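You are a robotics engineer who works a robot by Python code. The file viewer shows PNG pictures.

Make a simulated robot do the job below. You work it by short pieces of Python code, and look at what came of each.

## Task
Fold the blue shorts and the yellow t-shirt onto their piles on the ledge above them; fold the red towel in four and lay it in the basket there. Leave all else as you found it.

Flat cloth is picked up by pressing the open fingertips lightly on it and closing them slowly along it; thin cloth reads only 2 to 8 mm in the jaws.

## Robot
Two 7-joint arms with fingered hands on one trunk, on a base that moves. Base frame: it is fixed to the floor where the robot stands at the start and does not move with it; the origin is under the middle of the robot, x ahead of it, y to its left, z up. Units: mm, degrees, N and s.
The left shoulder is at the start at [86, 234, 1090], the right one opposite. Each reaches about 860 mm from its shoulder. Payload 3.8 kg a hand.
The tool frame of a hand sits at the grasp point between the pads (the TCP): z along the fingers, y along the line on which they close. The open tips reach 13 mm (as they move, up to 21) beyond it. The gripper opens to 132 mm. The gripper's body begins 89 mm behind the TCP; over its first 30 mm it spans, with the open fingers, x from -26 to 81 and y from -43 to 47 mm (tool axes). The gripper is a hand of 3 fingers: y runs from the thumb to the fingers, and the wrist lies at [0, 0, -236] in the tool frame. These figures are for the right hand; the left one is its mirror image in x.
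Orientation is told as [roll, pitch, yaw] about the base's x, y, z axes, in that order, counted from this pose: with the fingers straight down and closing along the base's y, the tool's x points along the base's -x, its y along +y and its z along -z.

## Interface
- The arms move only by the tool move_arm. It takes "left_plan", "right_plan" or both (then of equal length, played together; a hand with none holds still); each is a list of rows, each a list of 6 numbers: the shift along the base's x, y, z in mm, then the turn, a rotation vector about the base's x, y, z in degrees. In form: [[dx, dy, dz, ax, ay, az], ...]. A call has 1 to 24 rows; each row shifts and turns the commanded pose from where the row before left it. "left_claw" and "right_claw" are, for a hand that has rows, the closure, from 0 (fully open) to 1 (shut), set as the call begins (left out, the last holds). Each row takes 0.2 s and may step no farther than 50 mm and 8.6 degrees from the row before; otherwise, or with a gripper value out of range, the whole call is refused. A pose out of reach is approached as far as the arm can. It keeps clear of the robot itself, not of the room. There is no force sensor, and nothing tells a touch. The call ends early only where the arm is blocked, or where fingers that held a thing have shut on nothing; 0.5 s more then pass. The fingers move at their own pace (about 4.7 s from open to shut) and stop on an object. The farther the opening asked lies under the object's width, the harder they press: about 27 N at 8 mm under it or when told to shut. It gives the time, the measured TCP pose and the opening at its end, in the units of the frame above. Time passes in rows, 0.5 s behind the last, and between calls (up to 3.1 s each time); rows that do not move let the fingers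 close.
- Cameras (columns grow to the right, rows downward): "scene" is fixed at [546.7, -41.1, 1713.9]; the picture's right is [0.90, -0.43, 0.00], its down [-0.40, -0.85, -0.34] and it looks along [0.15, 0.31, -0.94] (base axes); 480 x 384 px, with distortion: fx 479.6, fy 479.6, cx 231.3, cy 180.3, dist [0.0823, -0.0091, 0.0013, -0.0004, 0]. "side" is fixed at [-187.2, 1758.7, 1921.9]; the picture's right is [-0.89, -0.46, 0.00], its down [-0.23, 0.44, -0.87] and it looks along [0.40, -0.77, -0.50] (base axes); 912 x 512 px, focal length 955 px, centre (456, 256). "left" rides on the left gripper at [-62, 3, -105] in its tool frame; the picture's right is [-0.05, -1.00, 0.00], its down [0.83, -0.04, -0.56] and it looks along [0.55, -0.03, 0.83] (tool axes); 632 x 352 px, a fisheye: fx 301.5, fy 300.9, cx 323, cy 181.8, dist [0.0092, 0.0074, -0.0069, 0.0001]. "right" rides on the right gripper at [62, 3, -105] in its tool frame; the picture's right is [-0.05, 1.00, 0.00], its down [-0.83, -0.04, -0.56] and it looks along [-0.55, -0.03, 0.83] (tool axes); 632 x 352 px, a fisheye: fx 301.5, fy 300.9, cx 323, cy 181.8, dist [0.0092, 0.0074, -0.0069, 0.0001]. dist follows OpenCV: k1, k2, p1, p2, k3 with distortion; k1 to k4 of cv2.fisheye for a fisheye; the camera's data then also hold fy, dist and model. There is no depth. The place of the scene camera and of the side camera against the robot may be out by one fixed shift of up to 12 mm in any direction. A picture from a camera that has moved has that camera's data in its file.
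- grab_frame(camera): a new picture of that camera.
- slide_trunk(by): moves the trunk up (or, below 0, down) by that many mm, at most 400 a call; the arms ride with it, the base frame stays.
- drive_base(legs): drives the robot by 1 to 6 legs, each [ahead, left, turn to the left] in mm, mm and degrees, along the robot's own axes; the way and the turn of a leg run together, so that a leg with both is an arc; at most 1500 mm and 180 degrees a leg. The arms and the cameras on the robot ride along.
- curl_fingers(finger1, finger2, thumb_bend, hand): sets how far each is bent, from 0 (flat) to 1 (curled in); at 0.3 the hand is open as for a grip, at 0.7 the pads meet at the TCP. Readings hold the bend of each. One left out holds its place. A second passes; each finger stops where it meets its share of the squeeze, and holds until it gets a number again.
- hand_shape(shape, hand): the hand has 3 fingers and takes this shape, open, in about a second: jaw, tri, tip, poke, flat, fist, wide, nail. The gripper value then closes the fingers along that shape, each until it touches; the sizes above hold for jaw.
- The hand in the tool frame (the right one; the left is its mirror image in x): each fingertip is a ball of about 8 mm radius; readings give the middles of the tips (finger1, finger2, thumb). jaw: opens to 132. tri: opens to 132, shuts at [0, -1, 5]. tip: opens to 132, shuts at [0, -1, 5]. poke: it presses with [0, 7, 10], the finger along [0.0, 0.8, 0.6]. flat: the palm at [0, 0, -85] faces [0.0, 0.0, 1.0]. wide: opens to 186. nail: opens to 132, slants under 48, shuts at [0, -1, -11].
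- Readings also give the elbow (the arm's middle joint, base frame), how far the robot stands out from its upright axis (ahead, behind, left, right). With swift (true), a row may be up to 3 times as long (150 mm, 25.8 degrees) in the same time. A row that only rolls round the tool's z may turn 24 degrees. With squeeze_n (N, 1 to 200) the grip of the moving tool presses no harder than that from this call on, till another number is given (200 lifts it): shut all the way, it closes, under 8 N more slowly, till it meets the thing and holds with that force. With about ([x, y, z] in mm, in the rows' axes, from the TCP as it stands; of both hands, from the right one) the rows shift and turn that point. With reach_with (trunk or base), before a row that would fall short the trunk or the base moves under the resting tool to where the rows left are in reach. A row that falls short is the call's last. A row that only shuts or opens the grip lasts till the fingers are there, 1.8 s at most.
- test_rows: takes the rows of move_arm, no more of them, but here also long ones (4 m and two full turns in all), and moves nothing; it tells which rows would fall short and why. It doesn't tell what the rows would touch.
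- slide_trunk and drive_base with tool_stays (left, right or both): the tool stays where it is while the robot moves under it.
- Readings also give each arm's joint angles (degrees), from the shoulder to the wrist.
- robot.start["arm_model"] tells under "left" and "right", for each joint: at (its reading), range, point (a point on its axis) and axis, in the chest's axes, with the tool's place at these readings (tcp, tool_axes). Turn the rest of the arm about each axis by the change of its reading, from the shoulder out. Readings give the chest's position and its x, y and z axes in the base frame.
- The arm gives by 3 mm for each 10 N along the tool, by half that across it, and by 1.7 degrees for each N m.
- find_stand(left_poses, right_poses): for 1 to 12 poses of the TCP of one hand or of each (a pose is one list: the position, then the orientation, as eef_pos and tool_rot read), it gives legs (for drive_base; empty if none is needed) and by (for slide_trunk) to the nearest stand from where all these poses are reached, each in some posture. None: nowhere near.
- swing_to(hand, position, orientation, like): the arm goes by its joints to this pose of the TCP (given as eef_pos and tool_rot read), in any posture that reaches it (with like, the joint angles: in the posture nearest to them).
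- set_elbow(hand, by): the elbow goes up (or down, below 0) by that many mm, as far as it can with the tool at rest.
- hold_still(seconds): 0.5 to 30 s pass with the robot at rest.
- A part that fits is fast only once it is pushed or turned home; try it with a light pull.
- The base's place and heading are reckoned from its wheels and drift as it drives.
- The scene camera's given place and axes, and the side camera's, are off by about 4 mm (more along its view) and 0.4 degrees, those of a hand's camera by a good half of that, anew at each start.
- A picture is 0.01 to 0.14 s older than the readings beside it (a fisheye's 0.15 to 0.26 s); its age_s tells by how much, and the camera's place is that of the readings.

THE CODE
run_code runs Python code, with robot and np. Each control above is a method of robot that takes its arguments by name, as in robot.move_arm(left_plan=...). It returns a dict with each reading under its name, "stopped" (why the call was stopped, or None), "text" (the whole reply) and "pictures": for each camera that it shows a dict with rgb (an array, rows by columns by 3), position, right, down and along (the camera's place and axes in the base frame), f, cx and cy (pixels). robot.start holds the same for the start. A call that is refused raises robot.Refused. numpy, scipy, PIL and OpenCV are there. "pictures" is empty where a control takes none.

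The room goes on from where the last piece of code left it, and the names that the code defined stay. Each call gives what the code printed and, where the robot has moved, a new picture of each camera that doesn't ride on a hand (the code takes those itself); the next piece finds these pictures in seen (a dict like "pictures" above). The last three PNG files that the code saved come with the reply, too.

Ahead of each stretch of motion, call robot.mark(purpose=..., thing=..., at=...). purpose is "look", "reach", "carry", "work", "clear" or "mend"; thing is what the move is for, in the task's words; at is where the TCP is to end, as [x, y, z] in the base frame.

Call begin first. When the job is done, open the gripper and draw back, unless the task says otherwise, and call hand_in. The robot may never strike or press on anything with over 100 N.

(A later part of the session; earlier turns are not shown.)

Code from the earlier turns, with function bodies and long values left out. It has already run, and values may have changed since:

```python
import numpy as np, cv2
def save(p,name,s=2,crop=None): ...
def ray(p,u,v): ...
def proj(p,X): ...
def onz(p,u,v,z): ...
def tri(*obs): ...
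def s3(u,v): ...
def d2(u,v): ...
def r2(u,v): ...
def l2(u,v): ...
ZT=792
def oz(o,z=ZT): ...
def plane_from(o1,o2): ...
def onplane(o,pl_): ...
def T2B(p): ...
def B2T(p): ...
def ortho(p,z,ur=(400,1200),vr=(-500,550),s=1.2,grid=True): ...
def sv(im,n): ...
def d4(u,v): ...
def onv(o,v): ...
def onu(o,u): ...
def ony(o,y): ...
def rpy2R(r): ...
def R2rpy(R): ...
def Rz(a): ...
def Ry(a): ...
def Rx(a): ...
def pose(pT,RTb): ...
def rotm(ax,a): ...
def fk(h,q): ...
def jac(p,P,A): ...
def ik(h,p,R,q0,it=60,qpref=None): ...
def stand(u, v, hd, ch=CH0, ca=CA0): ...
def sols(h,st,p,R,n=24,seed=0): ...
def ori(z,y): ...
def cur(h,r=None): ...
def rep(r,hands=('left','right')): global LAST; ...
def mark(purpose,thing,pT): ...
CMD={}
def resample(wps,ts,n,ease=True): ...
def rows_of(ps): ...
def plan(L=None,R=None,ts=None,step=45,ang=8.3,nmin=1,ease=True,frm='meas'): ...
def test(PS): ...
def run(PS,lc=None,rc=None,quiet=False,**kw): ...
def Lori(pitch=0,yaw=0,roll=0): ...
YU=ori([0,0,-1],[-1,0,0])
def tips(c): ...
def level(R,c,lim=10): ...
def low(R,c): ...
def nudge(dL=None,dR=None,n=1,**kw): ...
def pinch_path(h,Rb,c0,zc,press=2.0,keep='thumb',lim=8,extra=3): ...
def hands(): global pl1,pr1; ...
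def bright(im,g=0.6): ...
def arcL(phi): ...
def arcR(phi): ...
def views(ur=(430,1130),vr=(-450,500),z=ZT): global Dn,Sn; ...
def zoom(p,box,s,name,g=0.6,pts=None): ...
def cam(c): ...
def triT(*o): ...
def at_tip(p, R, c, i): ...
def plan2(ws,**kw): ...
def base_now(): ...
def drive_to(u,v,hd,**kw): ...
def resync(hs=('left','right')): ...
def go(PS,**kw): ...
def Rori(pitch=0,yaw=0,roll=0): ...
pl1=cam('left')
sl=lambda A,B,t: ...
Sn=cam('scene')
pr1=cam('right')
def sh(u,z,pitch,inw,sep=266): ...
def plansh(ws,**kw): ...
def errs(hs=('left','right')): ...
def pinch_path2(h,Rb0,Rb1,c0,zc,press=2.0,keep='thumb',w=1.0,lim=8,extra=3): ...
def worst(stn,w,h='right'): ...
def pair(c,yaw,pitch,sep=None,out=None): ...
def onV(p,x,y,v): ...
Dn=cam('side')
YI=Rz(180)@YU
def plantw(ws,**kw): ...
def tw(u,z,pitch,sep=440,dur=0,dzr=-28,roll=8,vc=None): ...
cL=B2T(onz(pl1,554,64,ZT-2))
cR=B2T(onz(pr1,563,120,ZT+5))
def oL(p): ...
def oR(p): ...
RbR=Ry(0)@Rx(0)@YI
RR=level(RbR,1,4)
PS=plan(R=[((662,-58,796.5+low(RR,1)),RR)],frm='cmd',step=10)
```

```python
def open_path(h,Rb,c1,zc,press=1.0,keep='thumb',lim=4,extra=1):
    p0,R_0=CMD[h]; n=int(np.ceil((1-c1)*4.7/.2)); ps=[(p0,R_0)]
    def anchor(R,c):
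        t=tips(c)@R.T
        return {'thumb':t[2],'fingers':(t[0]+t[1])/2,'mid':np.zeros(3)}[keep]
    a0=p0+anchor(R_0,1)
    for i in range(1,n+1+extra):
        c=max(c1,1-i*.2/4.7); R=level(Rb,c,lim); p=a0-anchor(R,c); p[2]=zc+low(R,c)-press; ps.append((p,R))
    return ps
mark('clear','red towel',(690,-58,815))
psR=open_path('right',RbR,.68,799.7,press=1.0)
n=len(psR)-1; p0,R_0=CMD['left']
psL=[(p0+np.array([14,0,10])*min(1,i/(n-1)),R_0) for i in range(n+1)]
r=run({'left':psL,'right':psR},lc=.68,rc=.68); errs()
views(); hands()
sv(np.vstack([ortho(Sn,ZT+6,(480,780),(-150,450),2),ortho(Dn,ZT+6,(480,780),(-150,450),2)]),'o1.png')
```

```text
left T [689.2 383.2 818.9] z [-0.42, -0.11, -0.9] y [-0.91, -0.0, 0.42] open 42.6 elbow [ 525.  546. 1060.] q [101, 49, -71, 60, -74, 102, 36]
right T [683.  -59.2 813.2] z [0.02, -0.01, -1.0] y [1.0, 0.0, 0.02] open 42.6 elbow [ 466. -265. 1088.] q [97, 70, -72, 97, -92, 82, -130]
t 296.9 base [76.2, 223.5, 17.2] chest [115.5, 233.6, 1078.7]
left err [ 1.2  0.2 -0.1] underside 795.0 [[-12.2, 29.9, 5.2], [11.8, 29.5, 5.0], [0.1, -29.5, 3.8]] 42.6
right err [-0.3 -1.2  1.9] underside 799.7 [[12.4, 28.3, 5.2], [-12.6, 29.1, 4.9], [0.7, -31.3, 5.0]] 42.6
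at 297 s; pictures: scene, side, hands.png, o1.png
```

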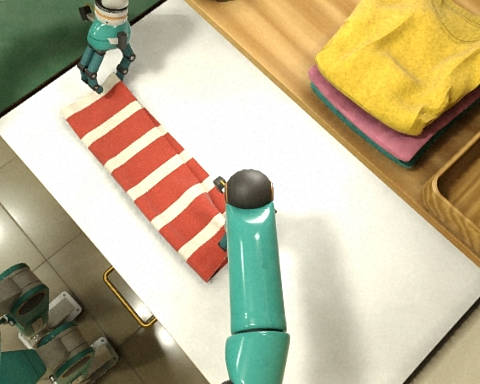

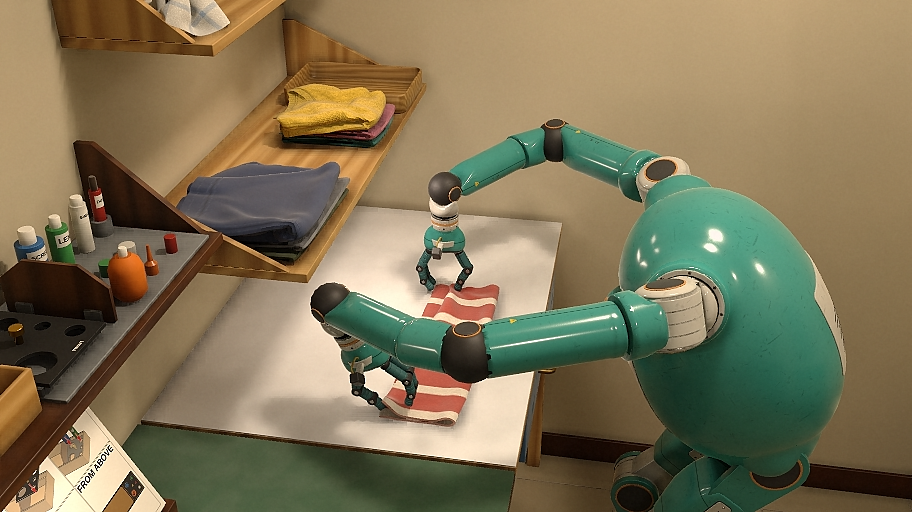

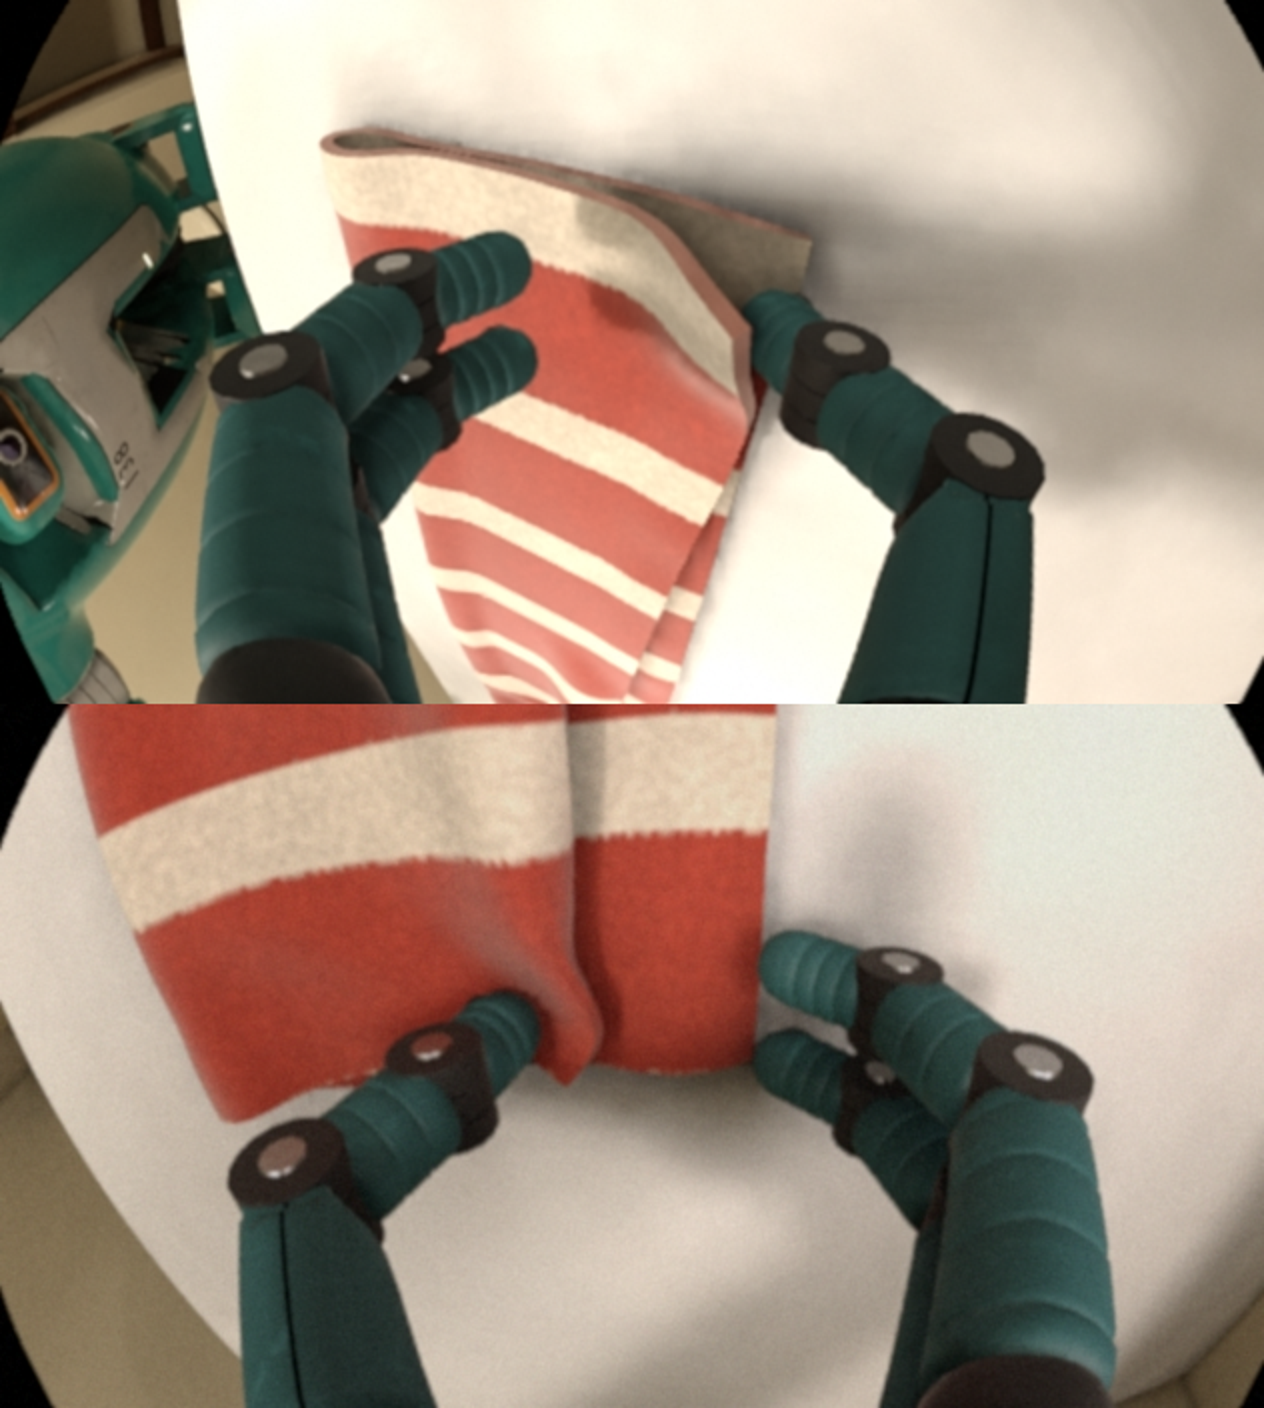

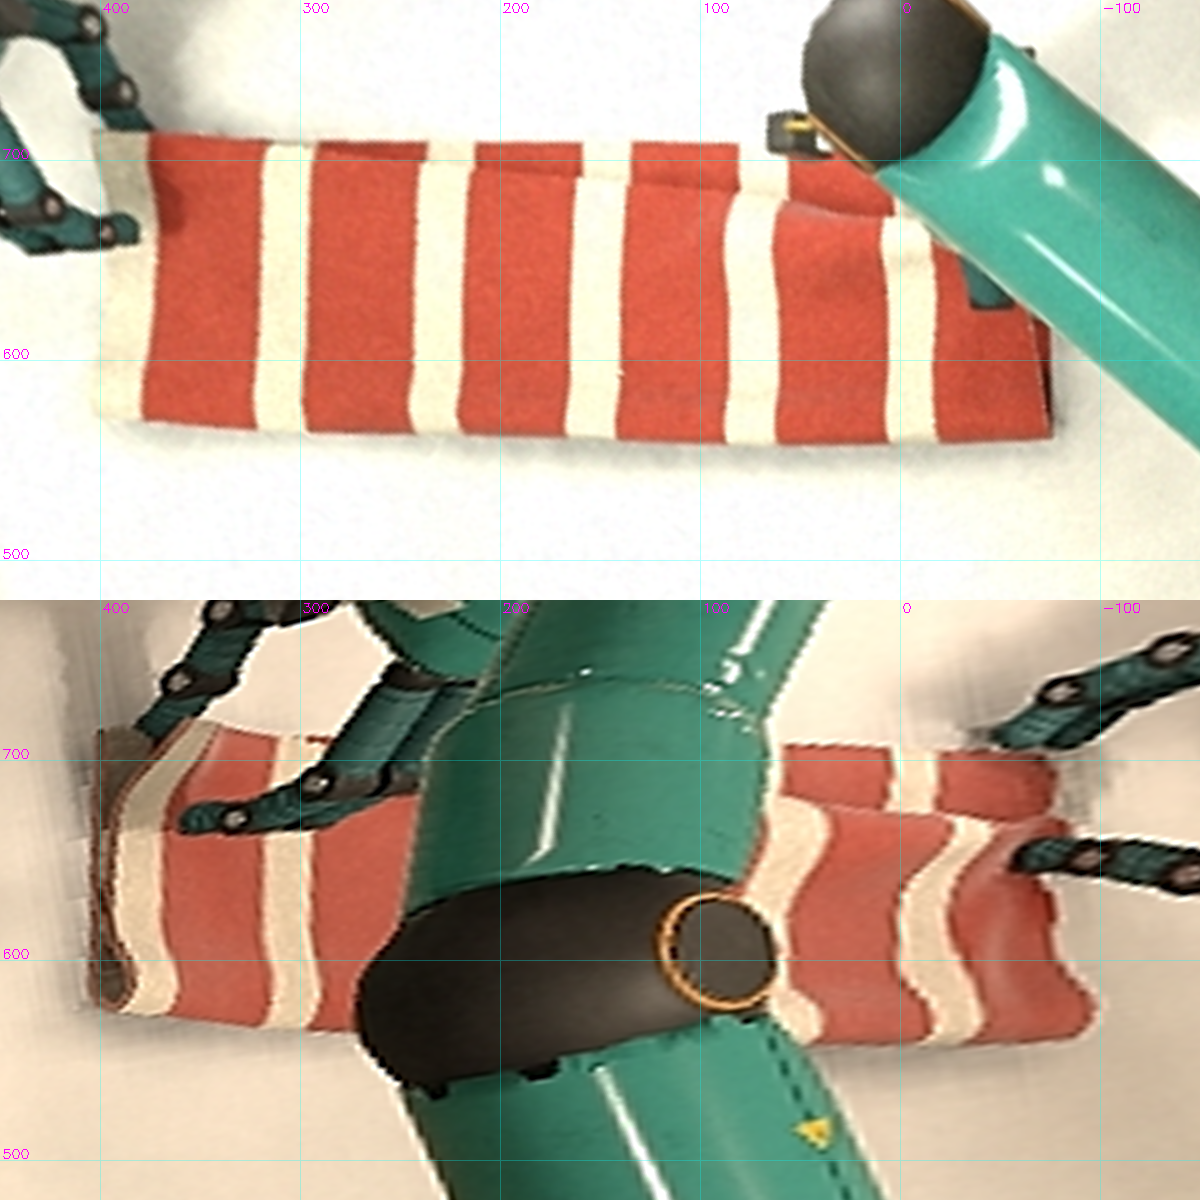

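```python
mark('mend','red towel',(665,-55,835))
p0,R_0=CMD['right']; c0=.68; n=int(np.ceil((1-c0)*4.7/.2))
RR=level(RbR,1,4)
psR=[(p0,R_0)]
pA=p0+np.array([0,2,7.])
psR+=[(pA,R_0)]
a0=pA+(tips(c0)@R_0.T)[2]
ps2=[(pA,R_0)]
for i in range(1,n+3):
    c=min(1,c0+i*.2/4.7); R=sl(R_0,RR,min(1,i/n)); p=a0-(tips(c)@R.T)[2]+np.array([3*min(1,i/n),0,0]); p[2]=pA[2]-2.5*np.clip((i-2)/3,0,1); ps2.append((p,R))
PL=plan(L=[((712,384,824),oL(-20)),((722,380,850),oL(-10)),((700,340,900),Rz(-25)@oL(0))],frm='cmd',nmin=len(ps2),ease=False)['left']
print(len(PL),len(ps2))
run({'left':PL[:2],'right':psR},quiet=True)
r=run({'left':PL[1:len(ps2)+1],'right':ps2},rc=1); errs()
views(); hands()
```

```text
12 11
left T [700.4 340.  899.2] z [-0.04, -0.1, -0.99] y [-0.91, 0.42, -0.0] open 42.6 elbow [ 509.  583. 1112.] q [108, 59, -68, 88, -82, 91, 28]
right T [665.9 -57.3 816.4] z [0.07, -0.0, -1.0] y [1.0, -0.0, 0.07] open 0.0 elbow [ 453. -278. 1092.] q [96, 73, -71, 105, -94, 80, -126]
t 301.0 base [76.3, 223.5, 17.2] chest [116.3, 233.6, 1077.7]
left err [ 0.4  0.  -0.8] underside 884.7 [[-12.2, 29.9, 5.2], [11.8, 29.5, 5.0], [0.1, -29.5, 3.8]] 42.6
right err [ 0.9 -1.3  0.6] underside 800.9 [[12.0, 4.4, 7.8], [-11.2, 5.1, 7.7], [0.0, -11.6, 5.9]] 0.0
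at 301 s; pictures: scene, side, o1.png, hands.png
```

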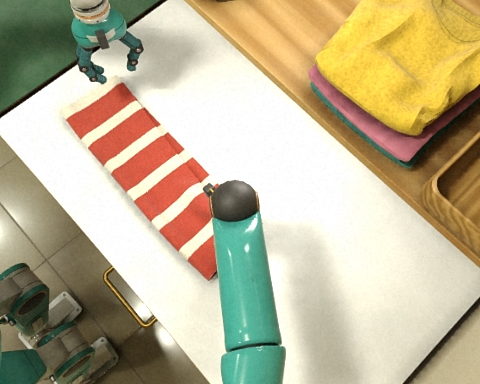

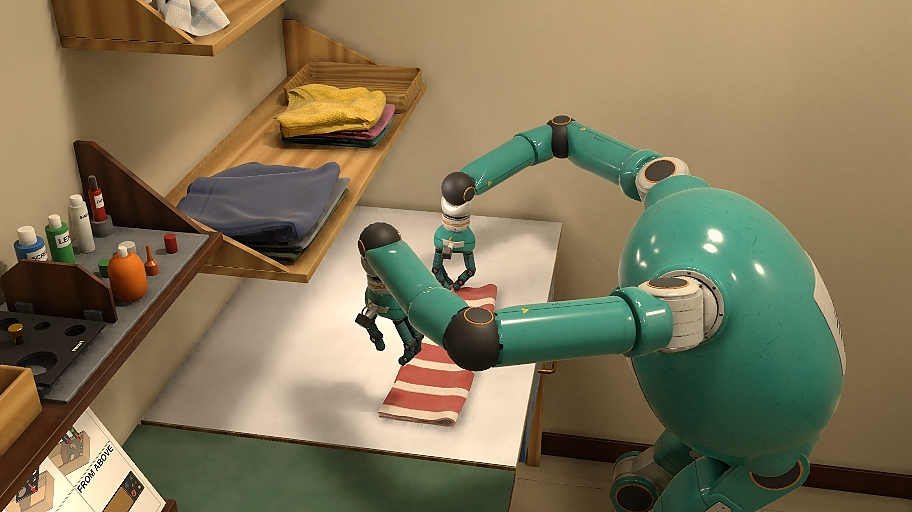

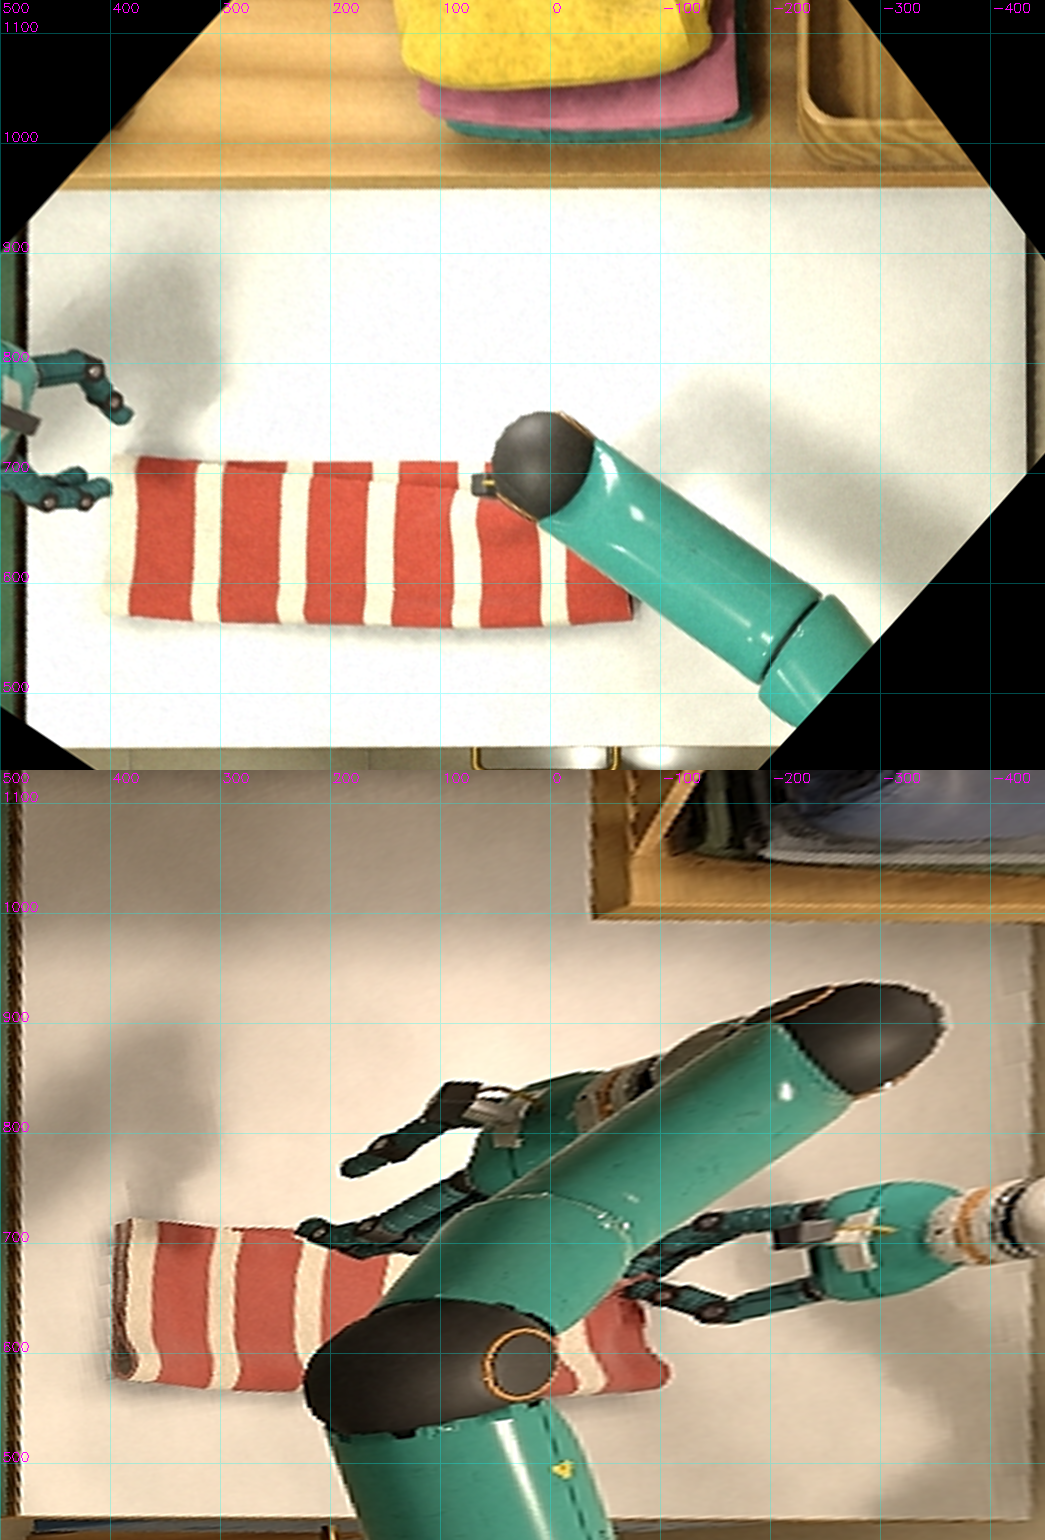

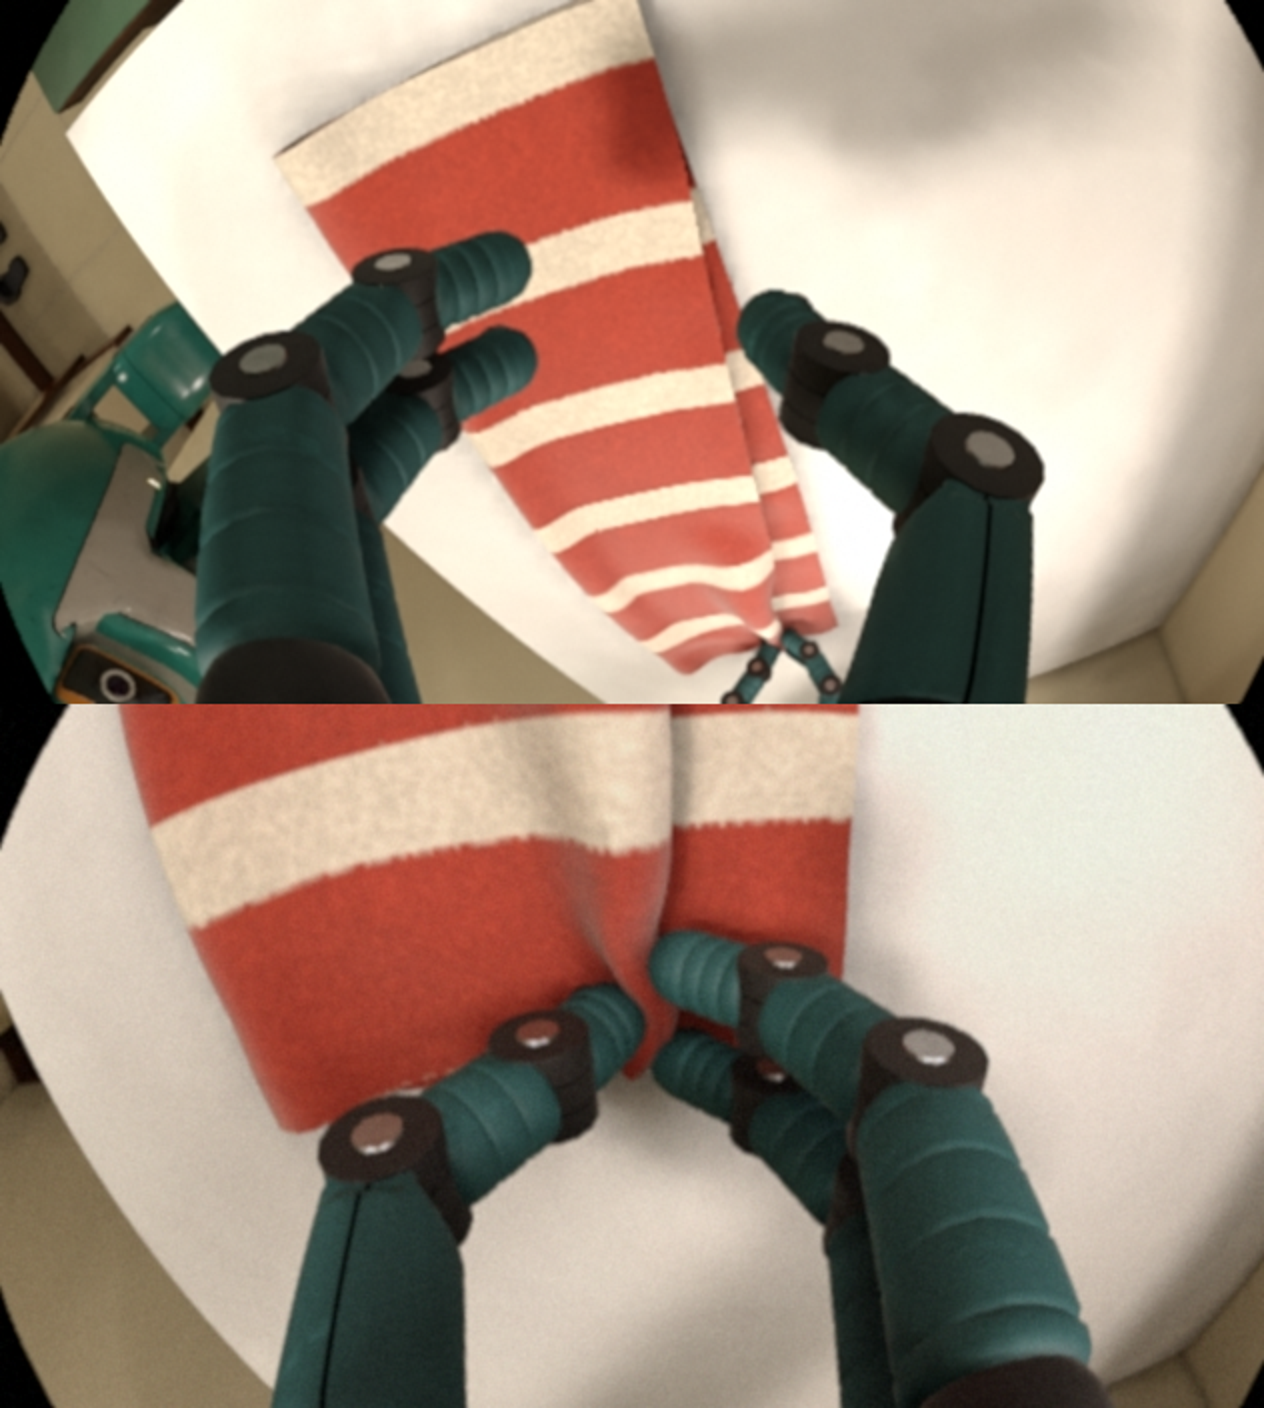

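```python
PS=plan(R=[((668,-59,834),Ry(15)@YI),((676,-62,840),Ry(33)@YI)],frm='cmd',step=12)
go(PS); errs()
views(); hands()
zoom(pl1,(330,230,460,352),8,'z1.png',g=1)
zoom(Dn,(400,240,520,340),8,'z2.png',g=1)
```

```text
6 rows: every row is in reach
right T [677.  -63.3 839.4] z [-0.55, 0.0, -0.84] y [0.84, -0.0, -0.55] open 0.0 elbow [ 527. -165. 1073.] q [104, 49, -77, 52, -73, 113, -152]
t 302.6 base [76.2, 223.5, 17.2] chest [116.2, 233.6, 1079.6]
left err [ 0.6  0.1 -1. ] underside 884.5 [[-12.2, 29.9, 5.2], [11.8, 29.5, 5.0], [0.1, -29.5, 3.8]] 42.6
right err [ 1.  -1.3 -0.6] underside 823.7 [[12.5, 4.5, 6.2], [-12.3, 3.8, 4.6], [0.7, -7.5, 5.2]] 0.0
at 303 s; pictures: scene, side, hands.png, z1.png, z2.png
```

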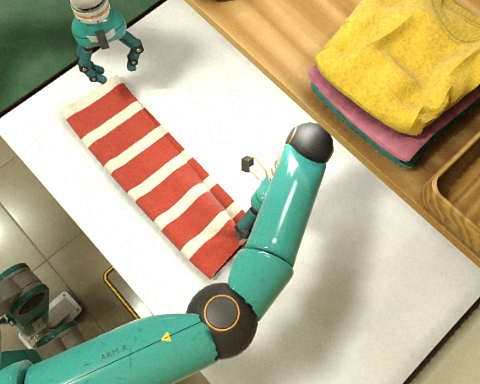

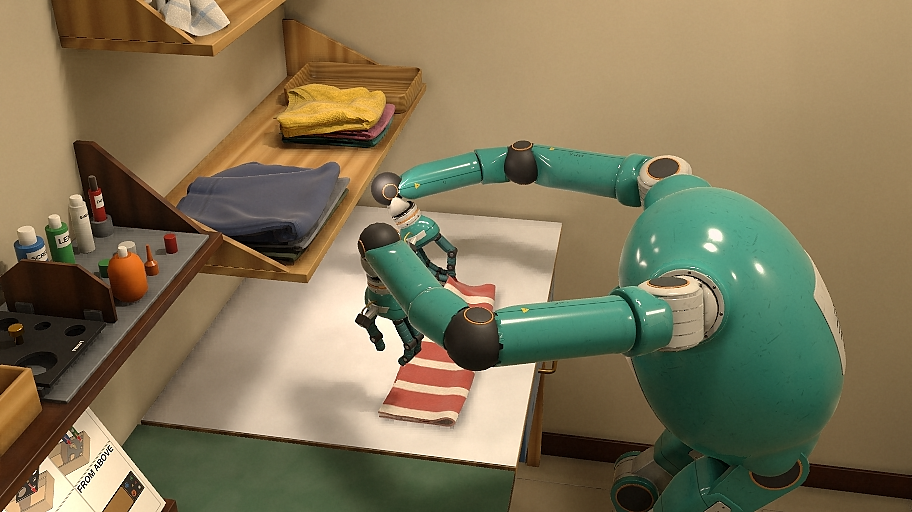

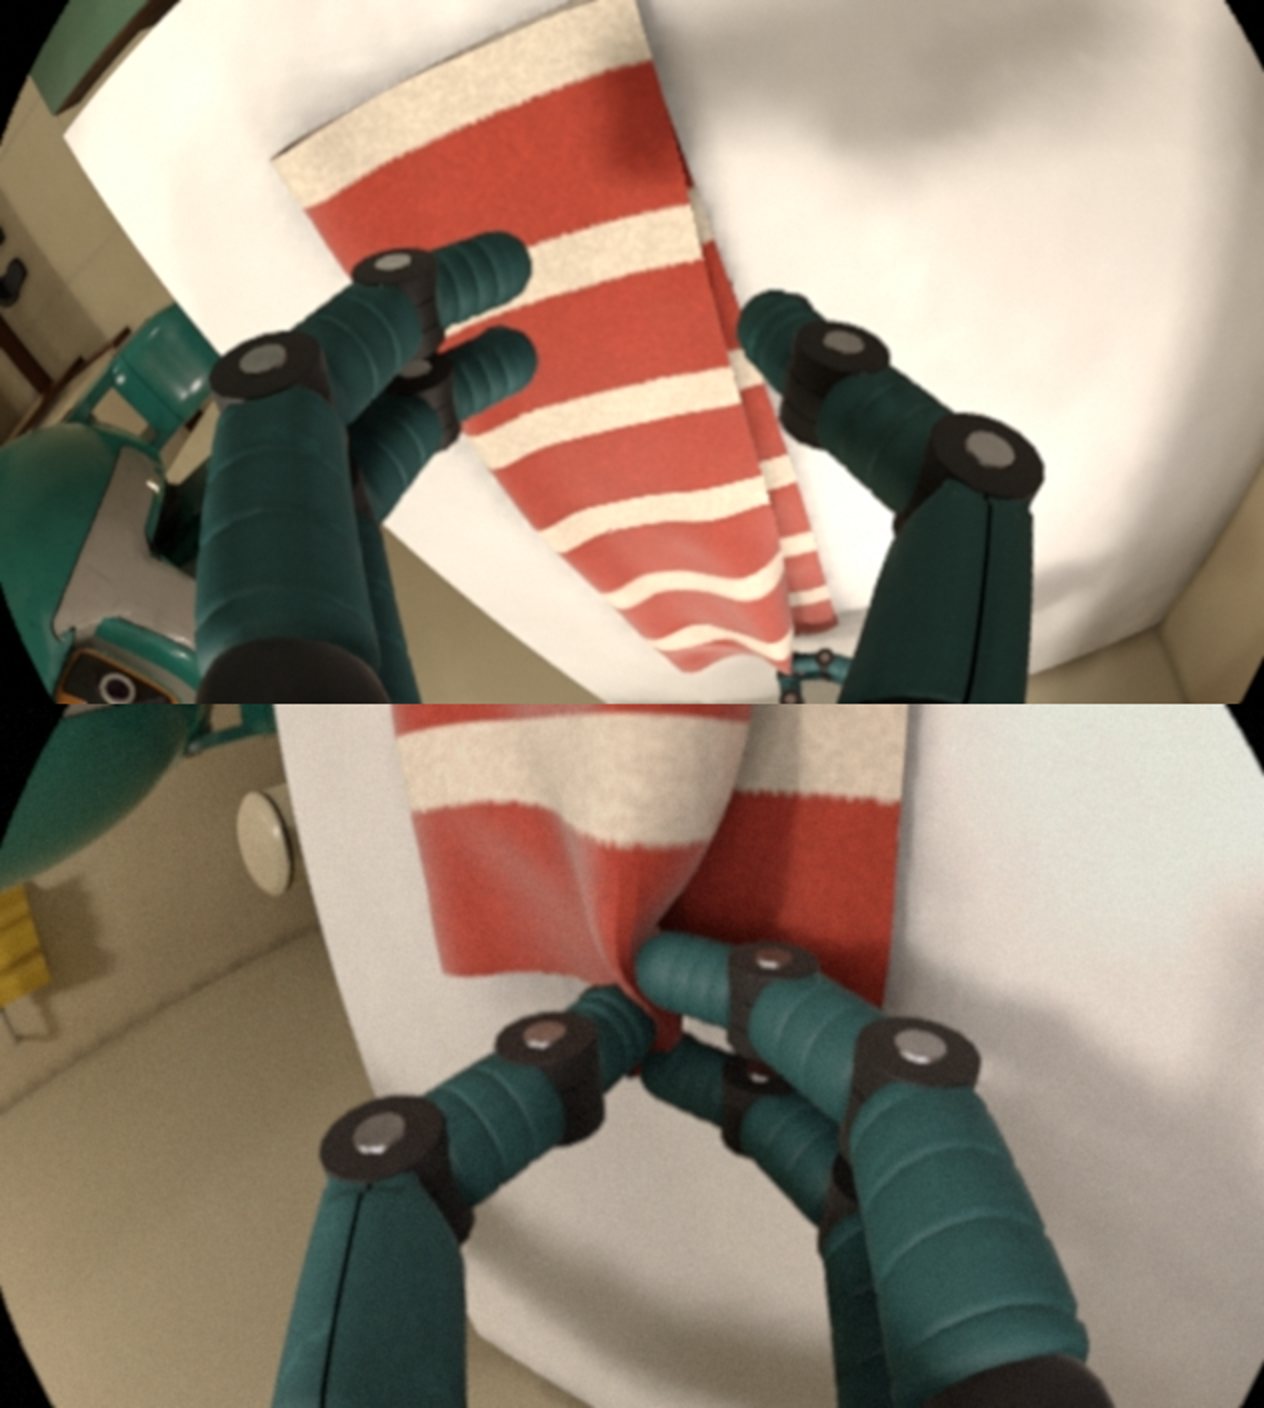

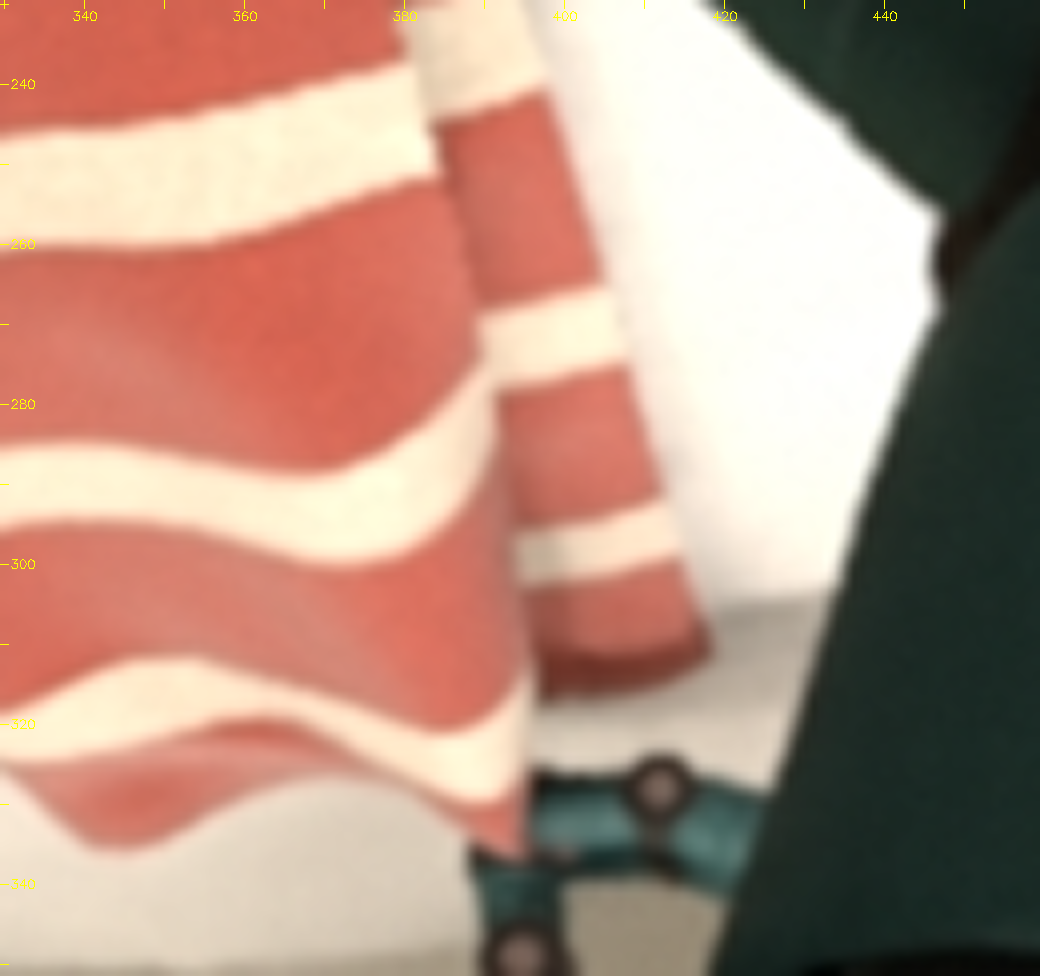

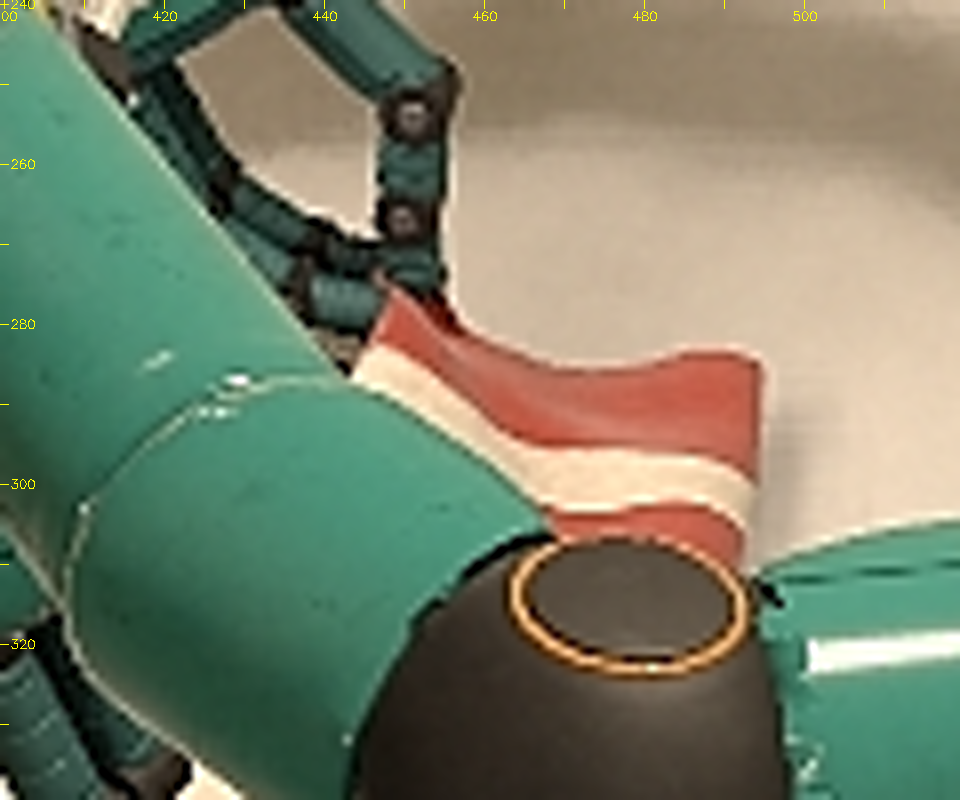

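```python
PS=plan(R=[((684,-62,834),Ry(16)@YI),((685,-62,825),Ry(4)@YI),((673,-61,820),Ry(-1)@YI),((660,-60,816),Ry(-4)@YI)],frm='cmd',step=7)
go(PS); errs()
views(); hands()
zoom(pl1,(330,230,460,352),8,'z1.png',g=1)
zoom(pr1,(220,0,470,250),4,'z2.png',g=.8)
```

```text
11 rows: every row is in reach
right T [660.7 -60.9 816.5] z [0.07, 0.0, -1.0] y [1.0, -0.0, 0.07] open 0.0 elbow [ 449. -281. 1102.] q [98, 75, -75, 106, -93, 78, -125]
t 305.1 base [76.2, 223.5, 17.2] chest [116.4, 233.4, 1077.9]
left err [ 0.4  0.1 -1. ] underside 884.5 [[-12.2, 29.9, 5.2], [11.8, 29.5, 5.0], [0.1, -29.5, 3.8]] 42.6
right err [ 0.7 -0.9  0.5] underside 802.6 [[12.5, 4.5, 6.2], [-12.3, 3.8, 4.6], [-0.1, -7.6, 3.5]] 0.0
at 305 s; pictures: scene, side, hands.png, z1.png, z2.png
```

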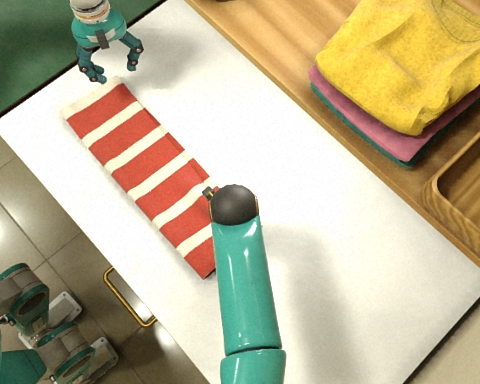

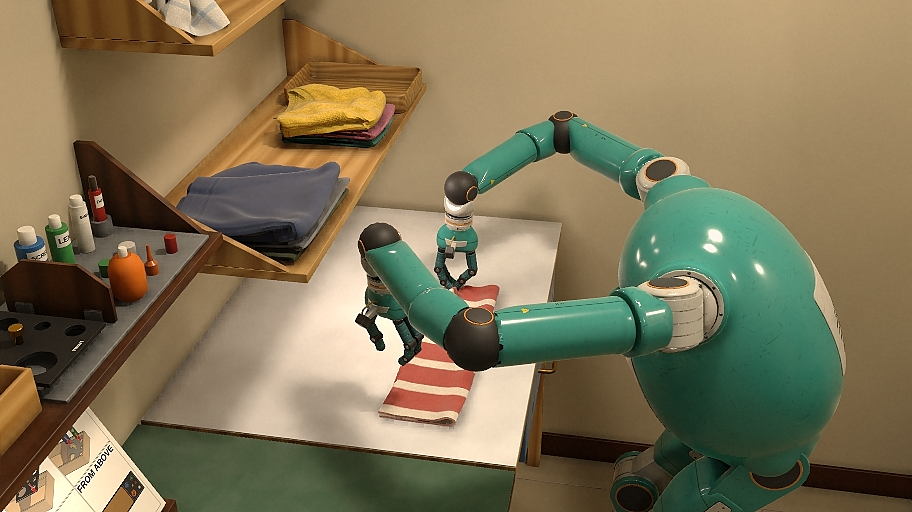

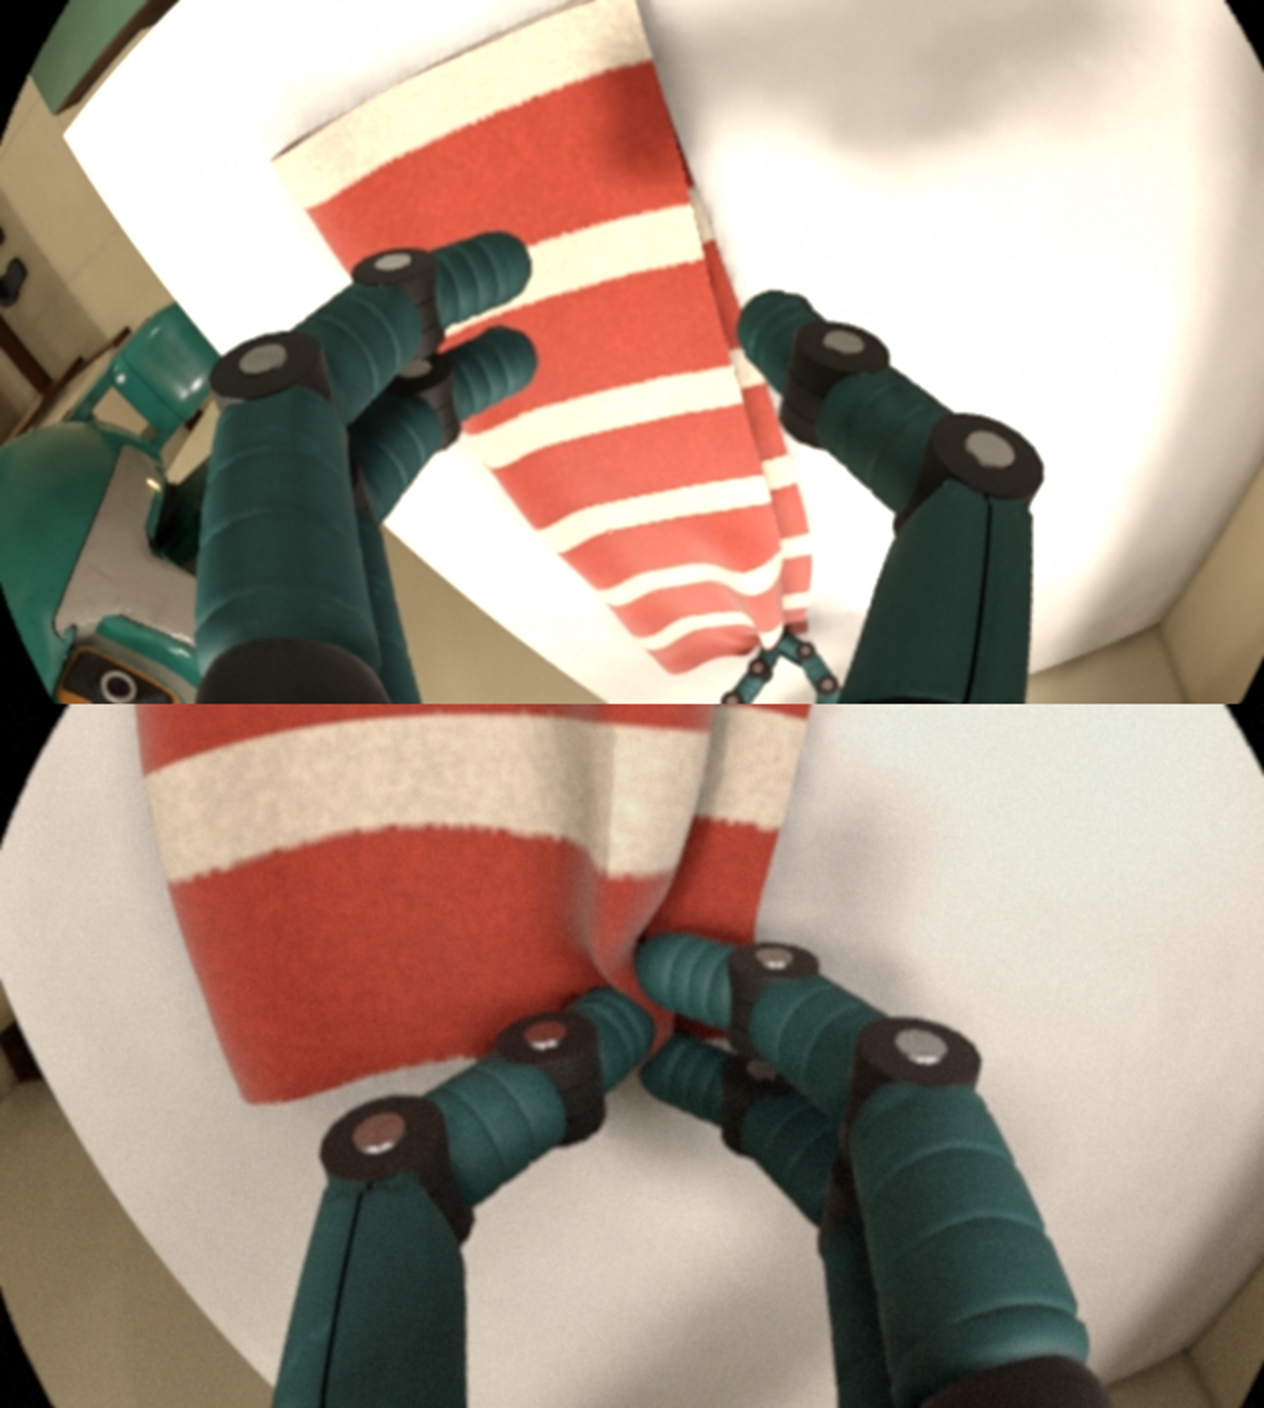

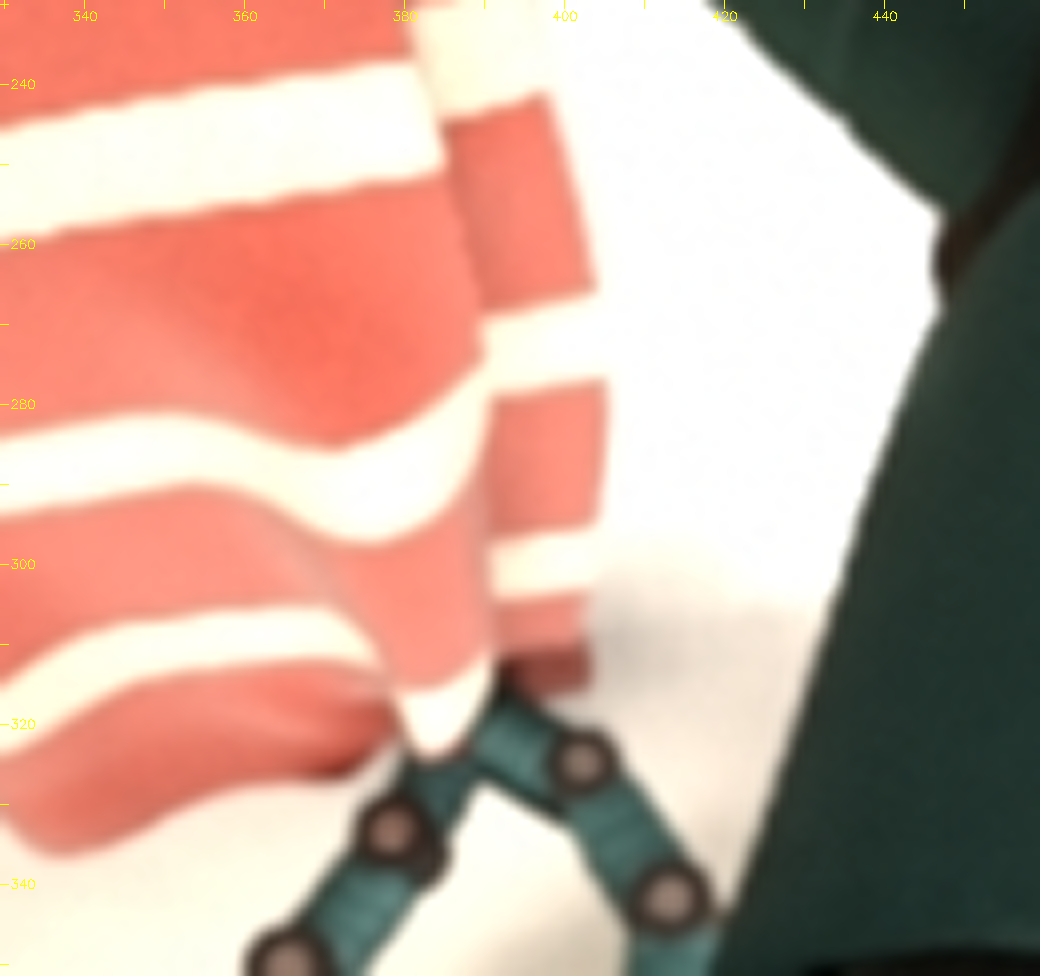

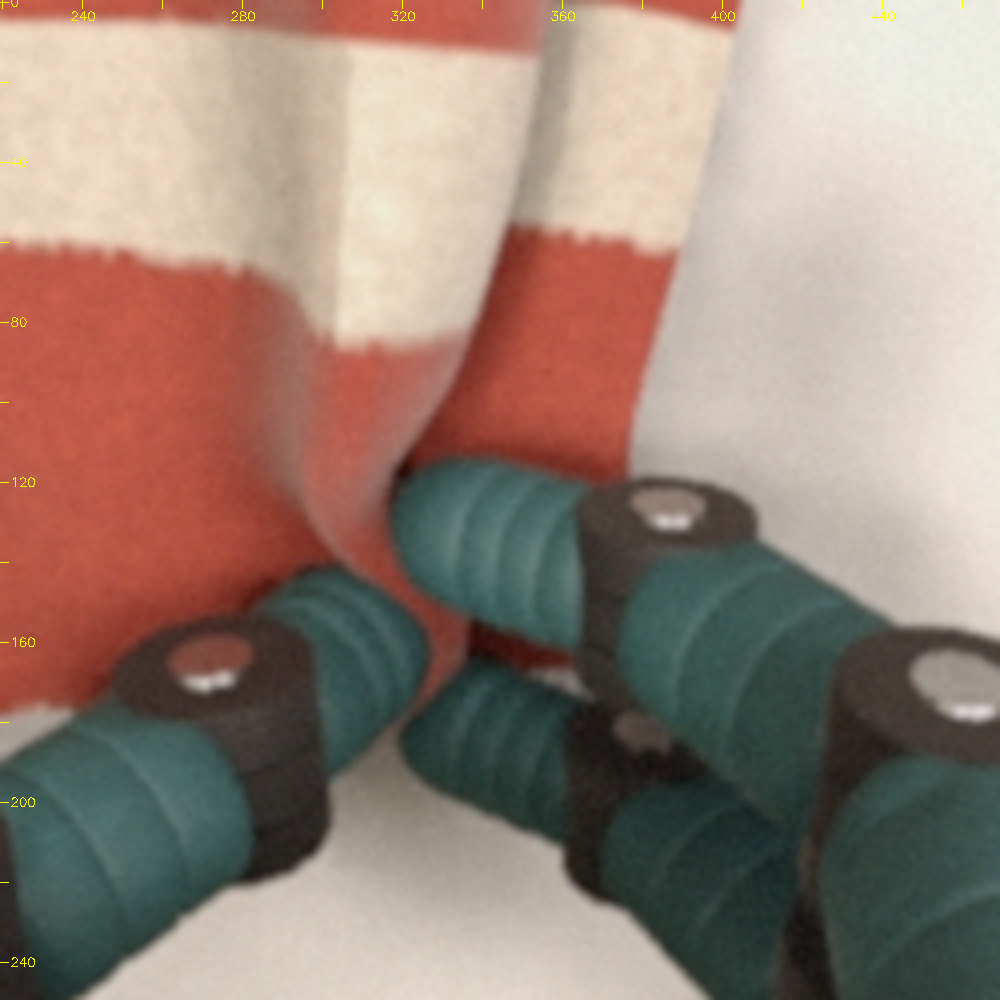

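```python
PS=plan(R=[((683,-61,817),Ry(-3)@YI)],frm='cmd',step=8)
run(PS,quiet=True)
PS=plan(R=[((680,-61,835),Ry(4)@YI),((664,-61,862),Ry(14)@YI),((640,-61,882),Ry(22)@YI)],frm='cmd',step=14)
go(PS); errs()
views(); hands()
zoom(pl1,(330,230,460,352),8,'z1.png',g=1)
zoom(Dn,(400,220,520,340),8,'z2.png',g=1)
```

```text
8 rows: every row is in reach
right T [641.1 -62.5 881.6] z [-0.37, -0.0, -0.93] y [0.93, -0.0, -0.37] open 0.0 elbow [ 487. -238. 1115.] q [106, 65, -75, 83, -71, 103, -137]
t 308.4 base [76.2, 223.5, 17.2] chest [115.8, 233.5, 1080.8]
left err [ 0.5  0.1 -0.9] underside 884.6 [[-12.2, 29.9, 5.2], [11.8, 29.5, 5.0], [0.1, -29.5, 3.8]] 42.6
right err [ 1.1 -1.5 -0.4] underside 866.1 [[12.5, 4.5, 6.2], [-12.3, 3.8, 4.6], [-0.1, -7.6, 3.5]] 0.0
at 308 s; pictures: scene, side, hands.png, z1.png, z2.png
```

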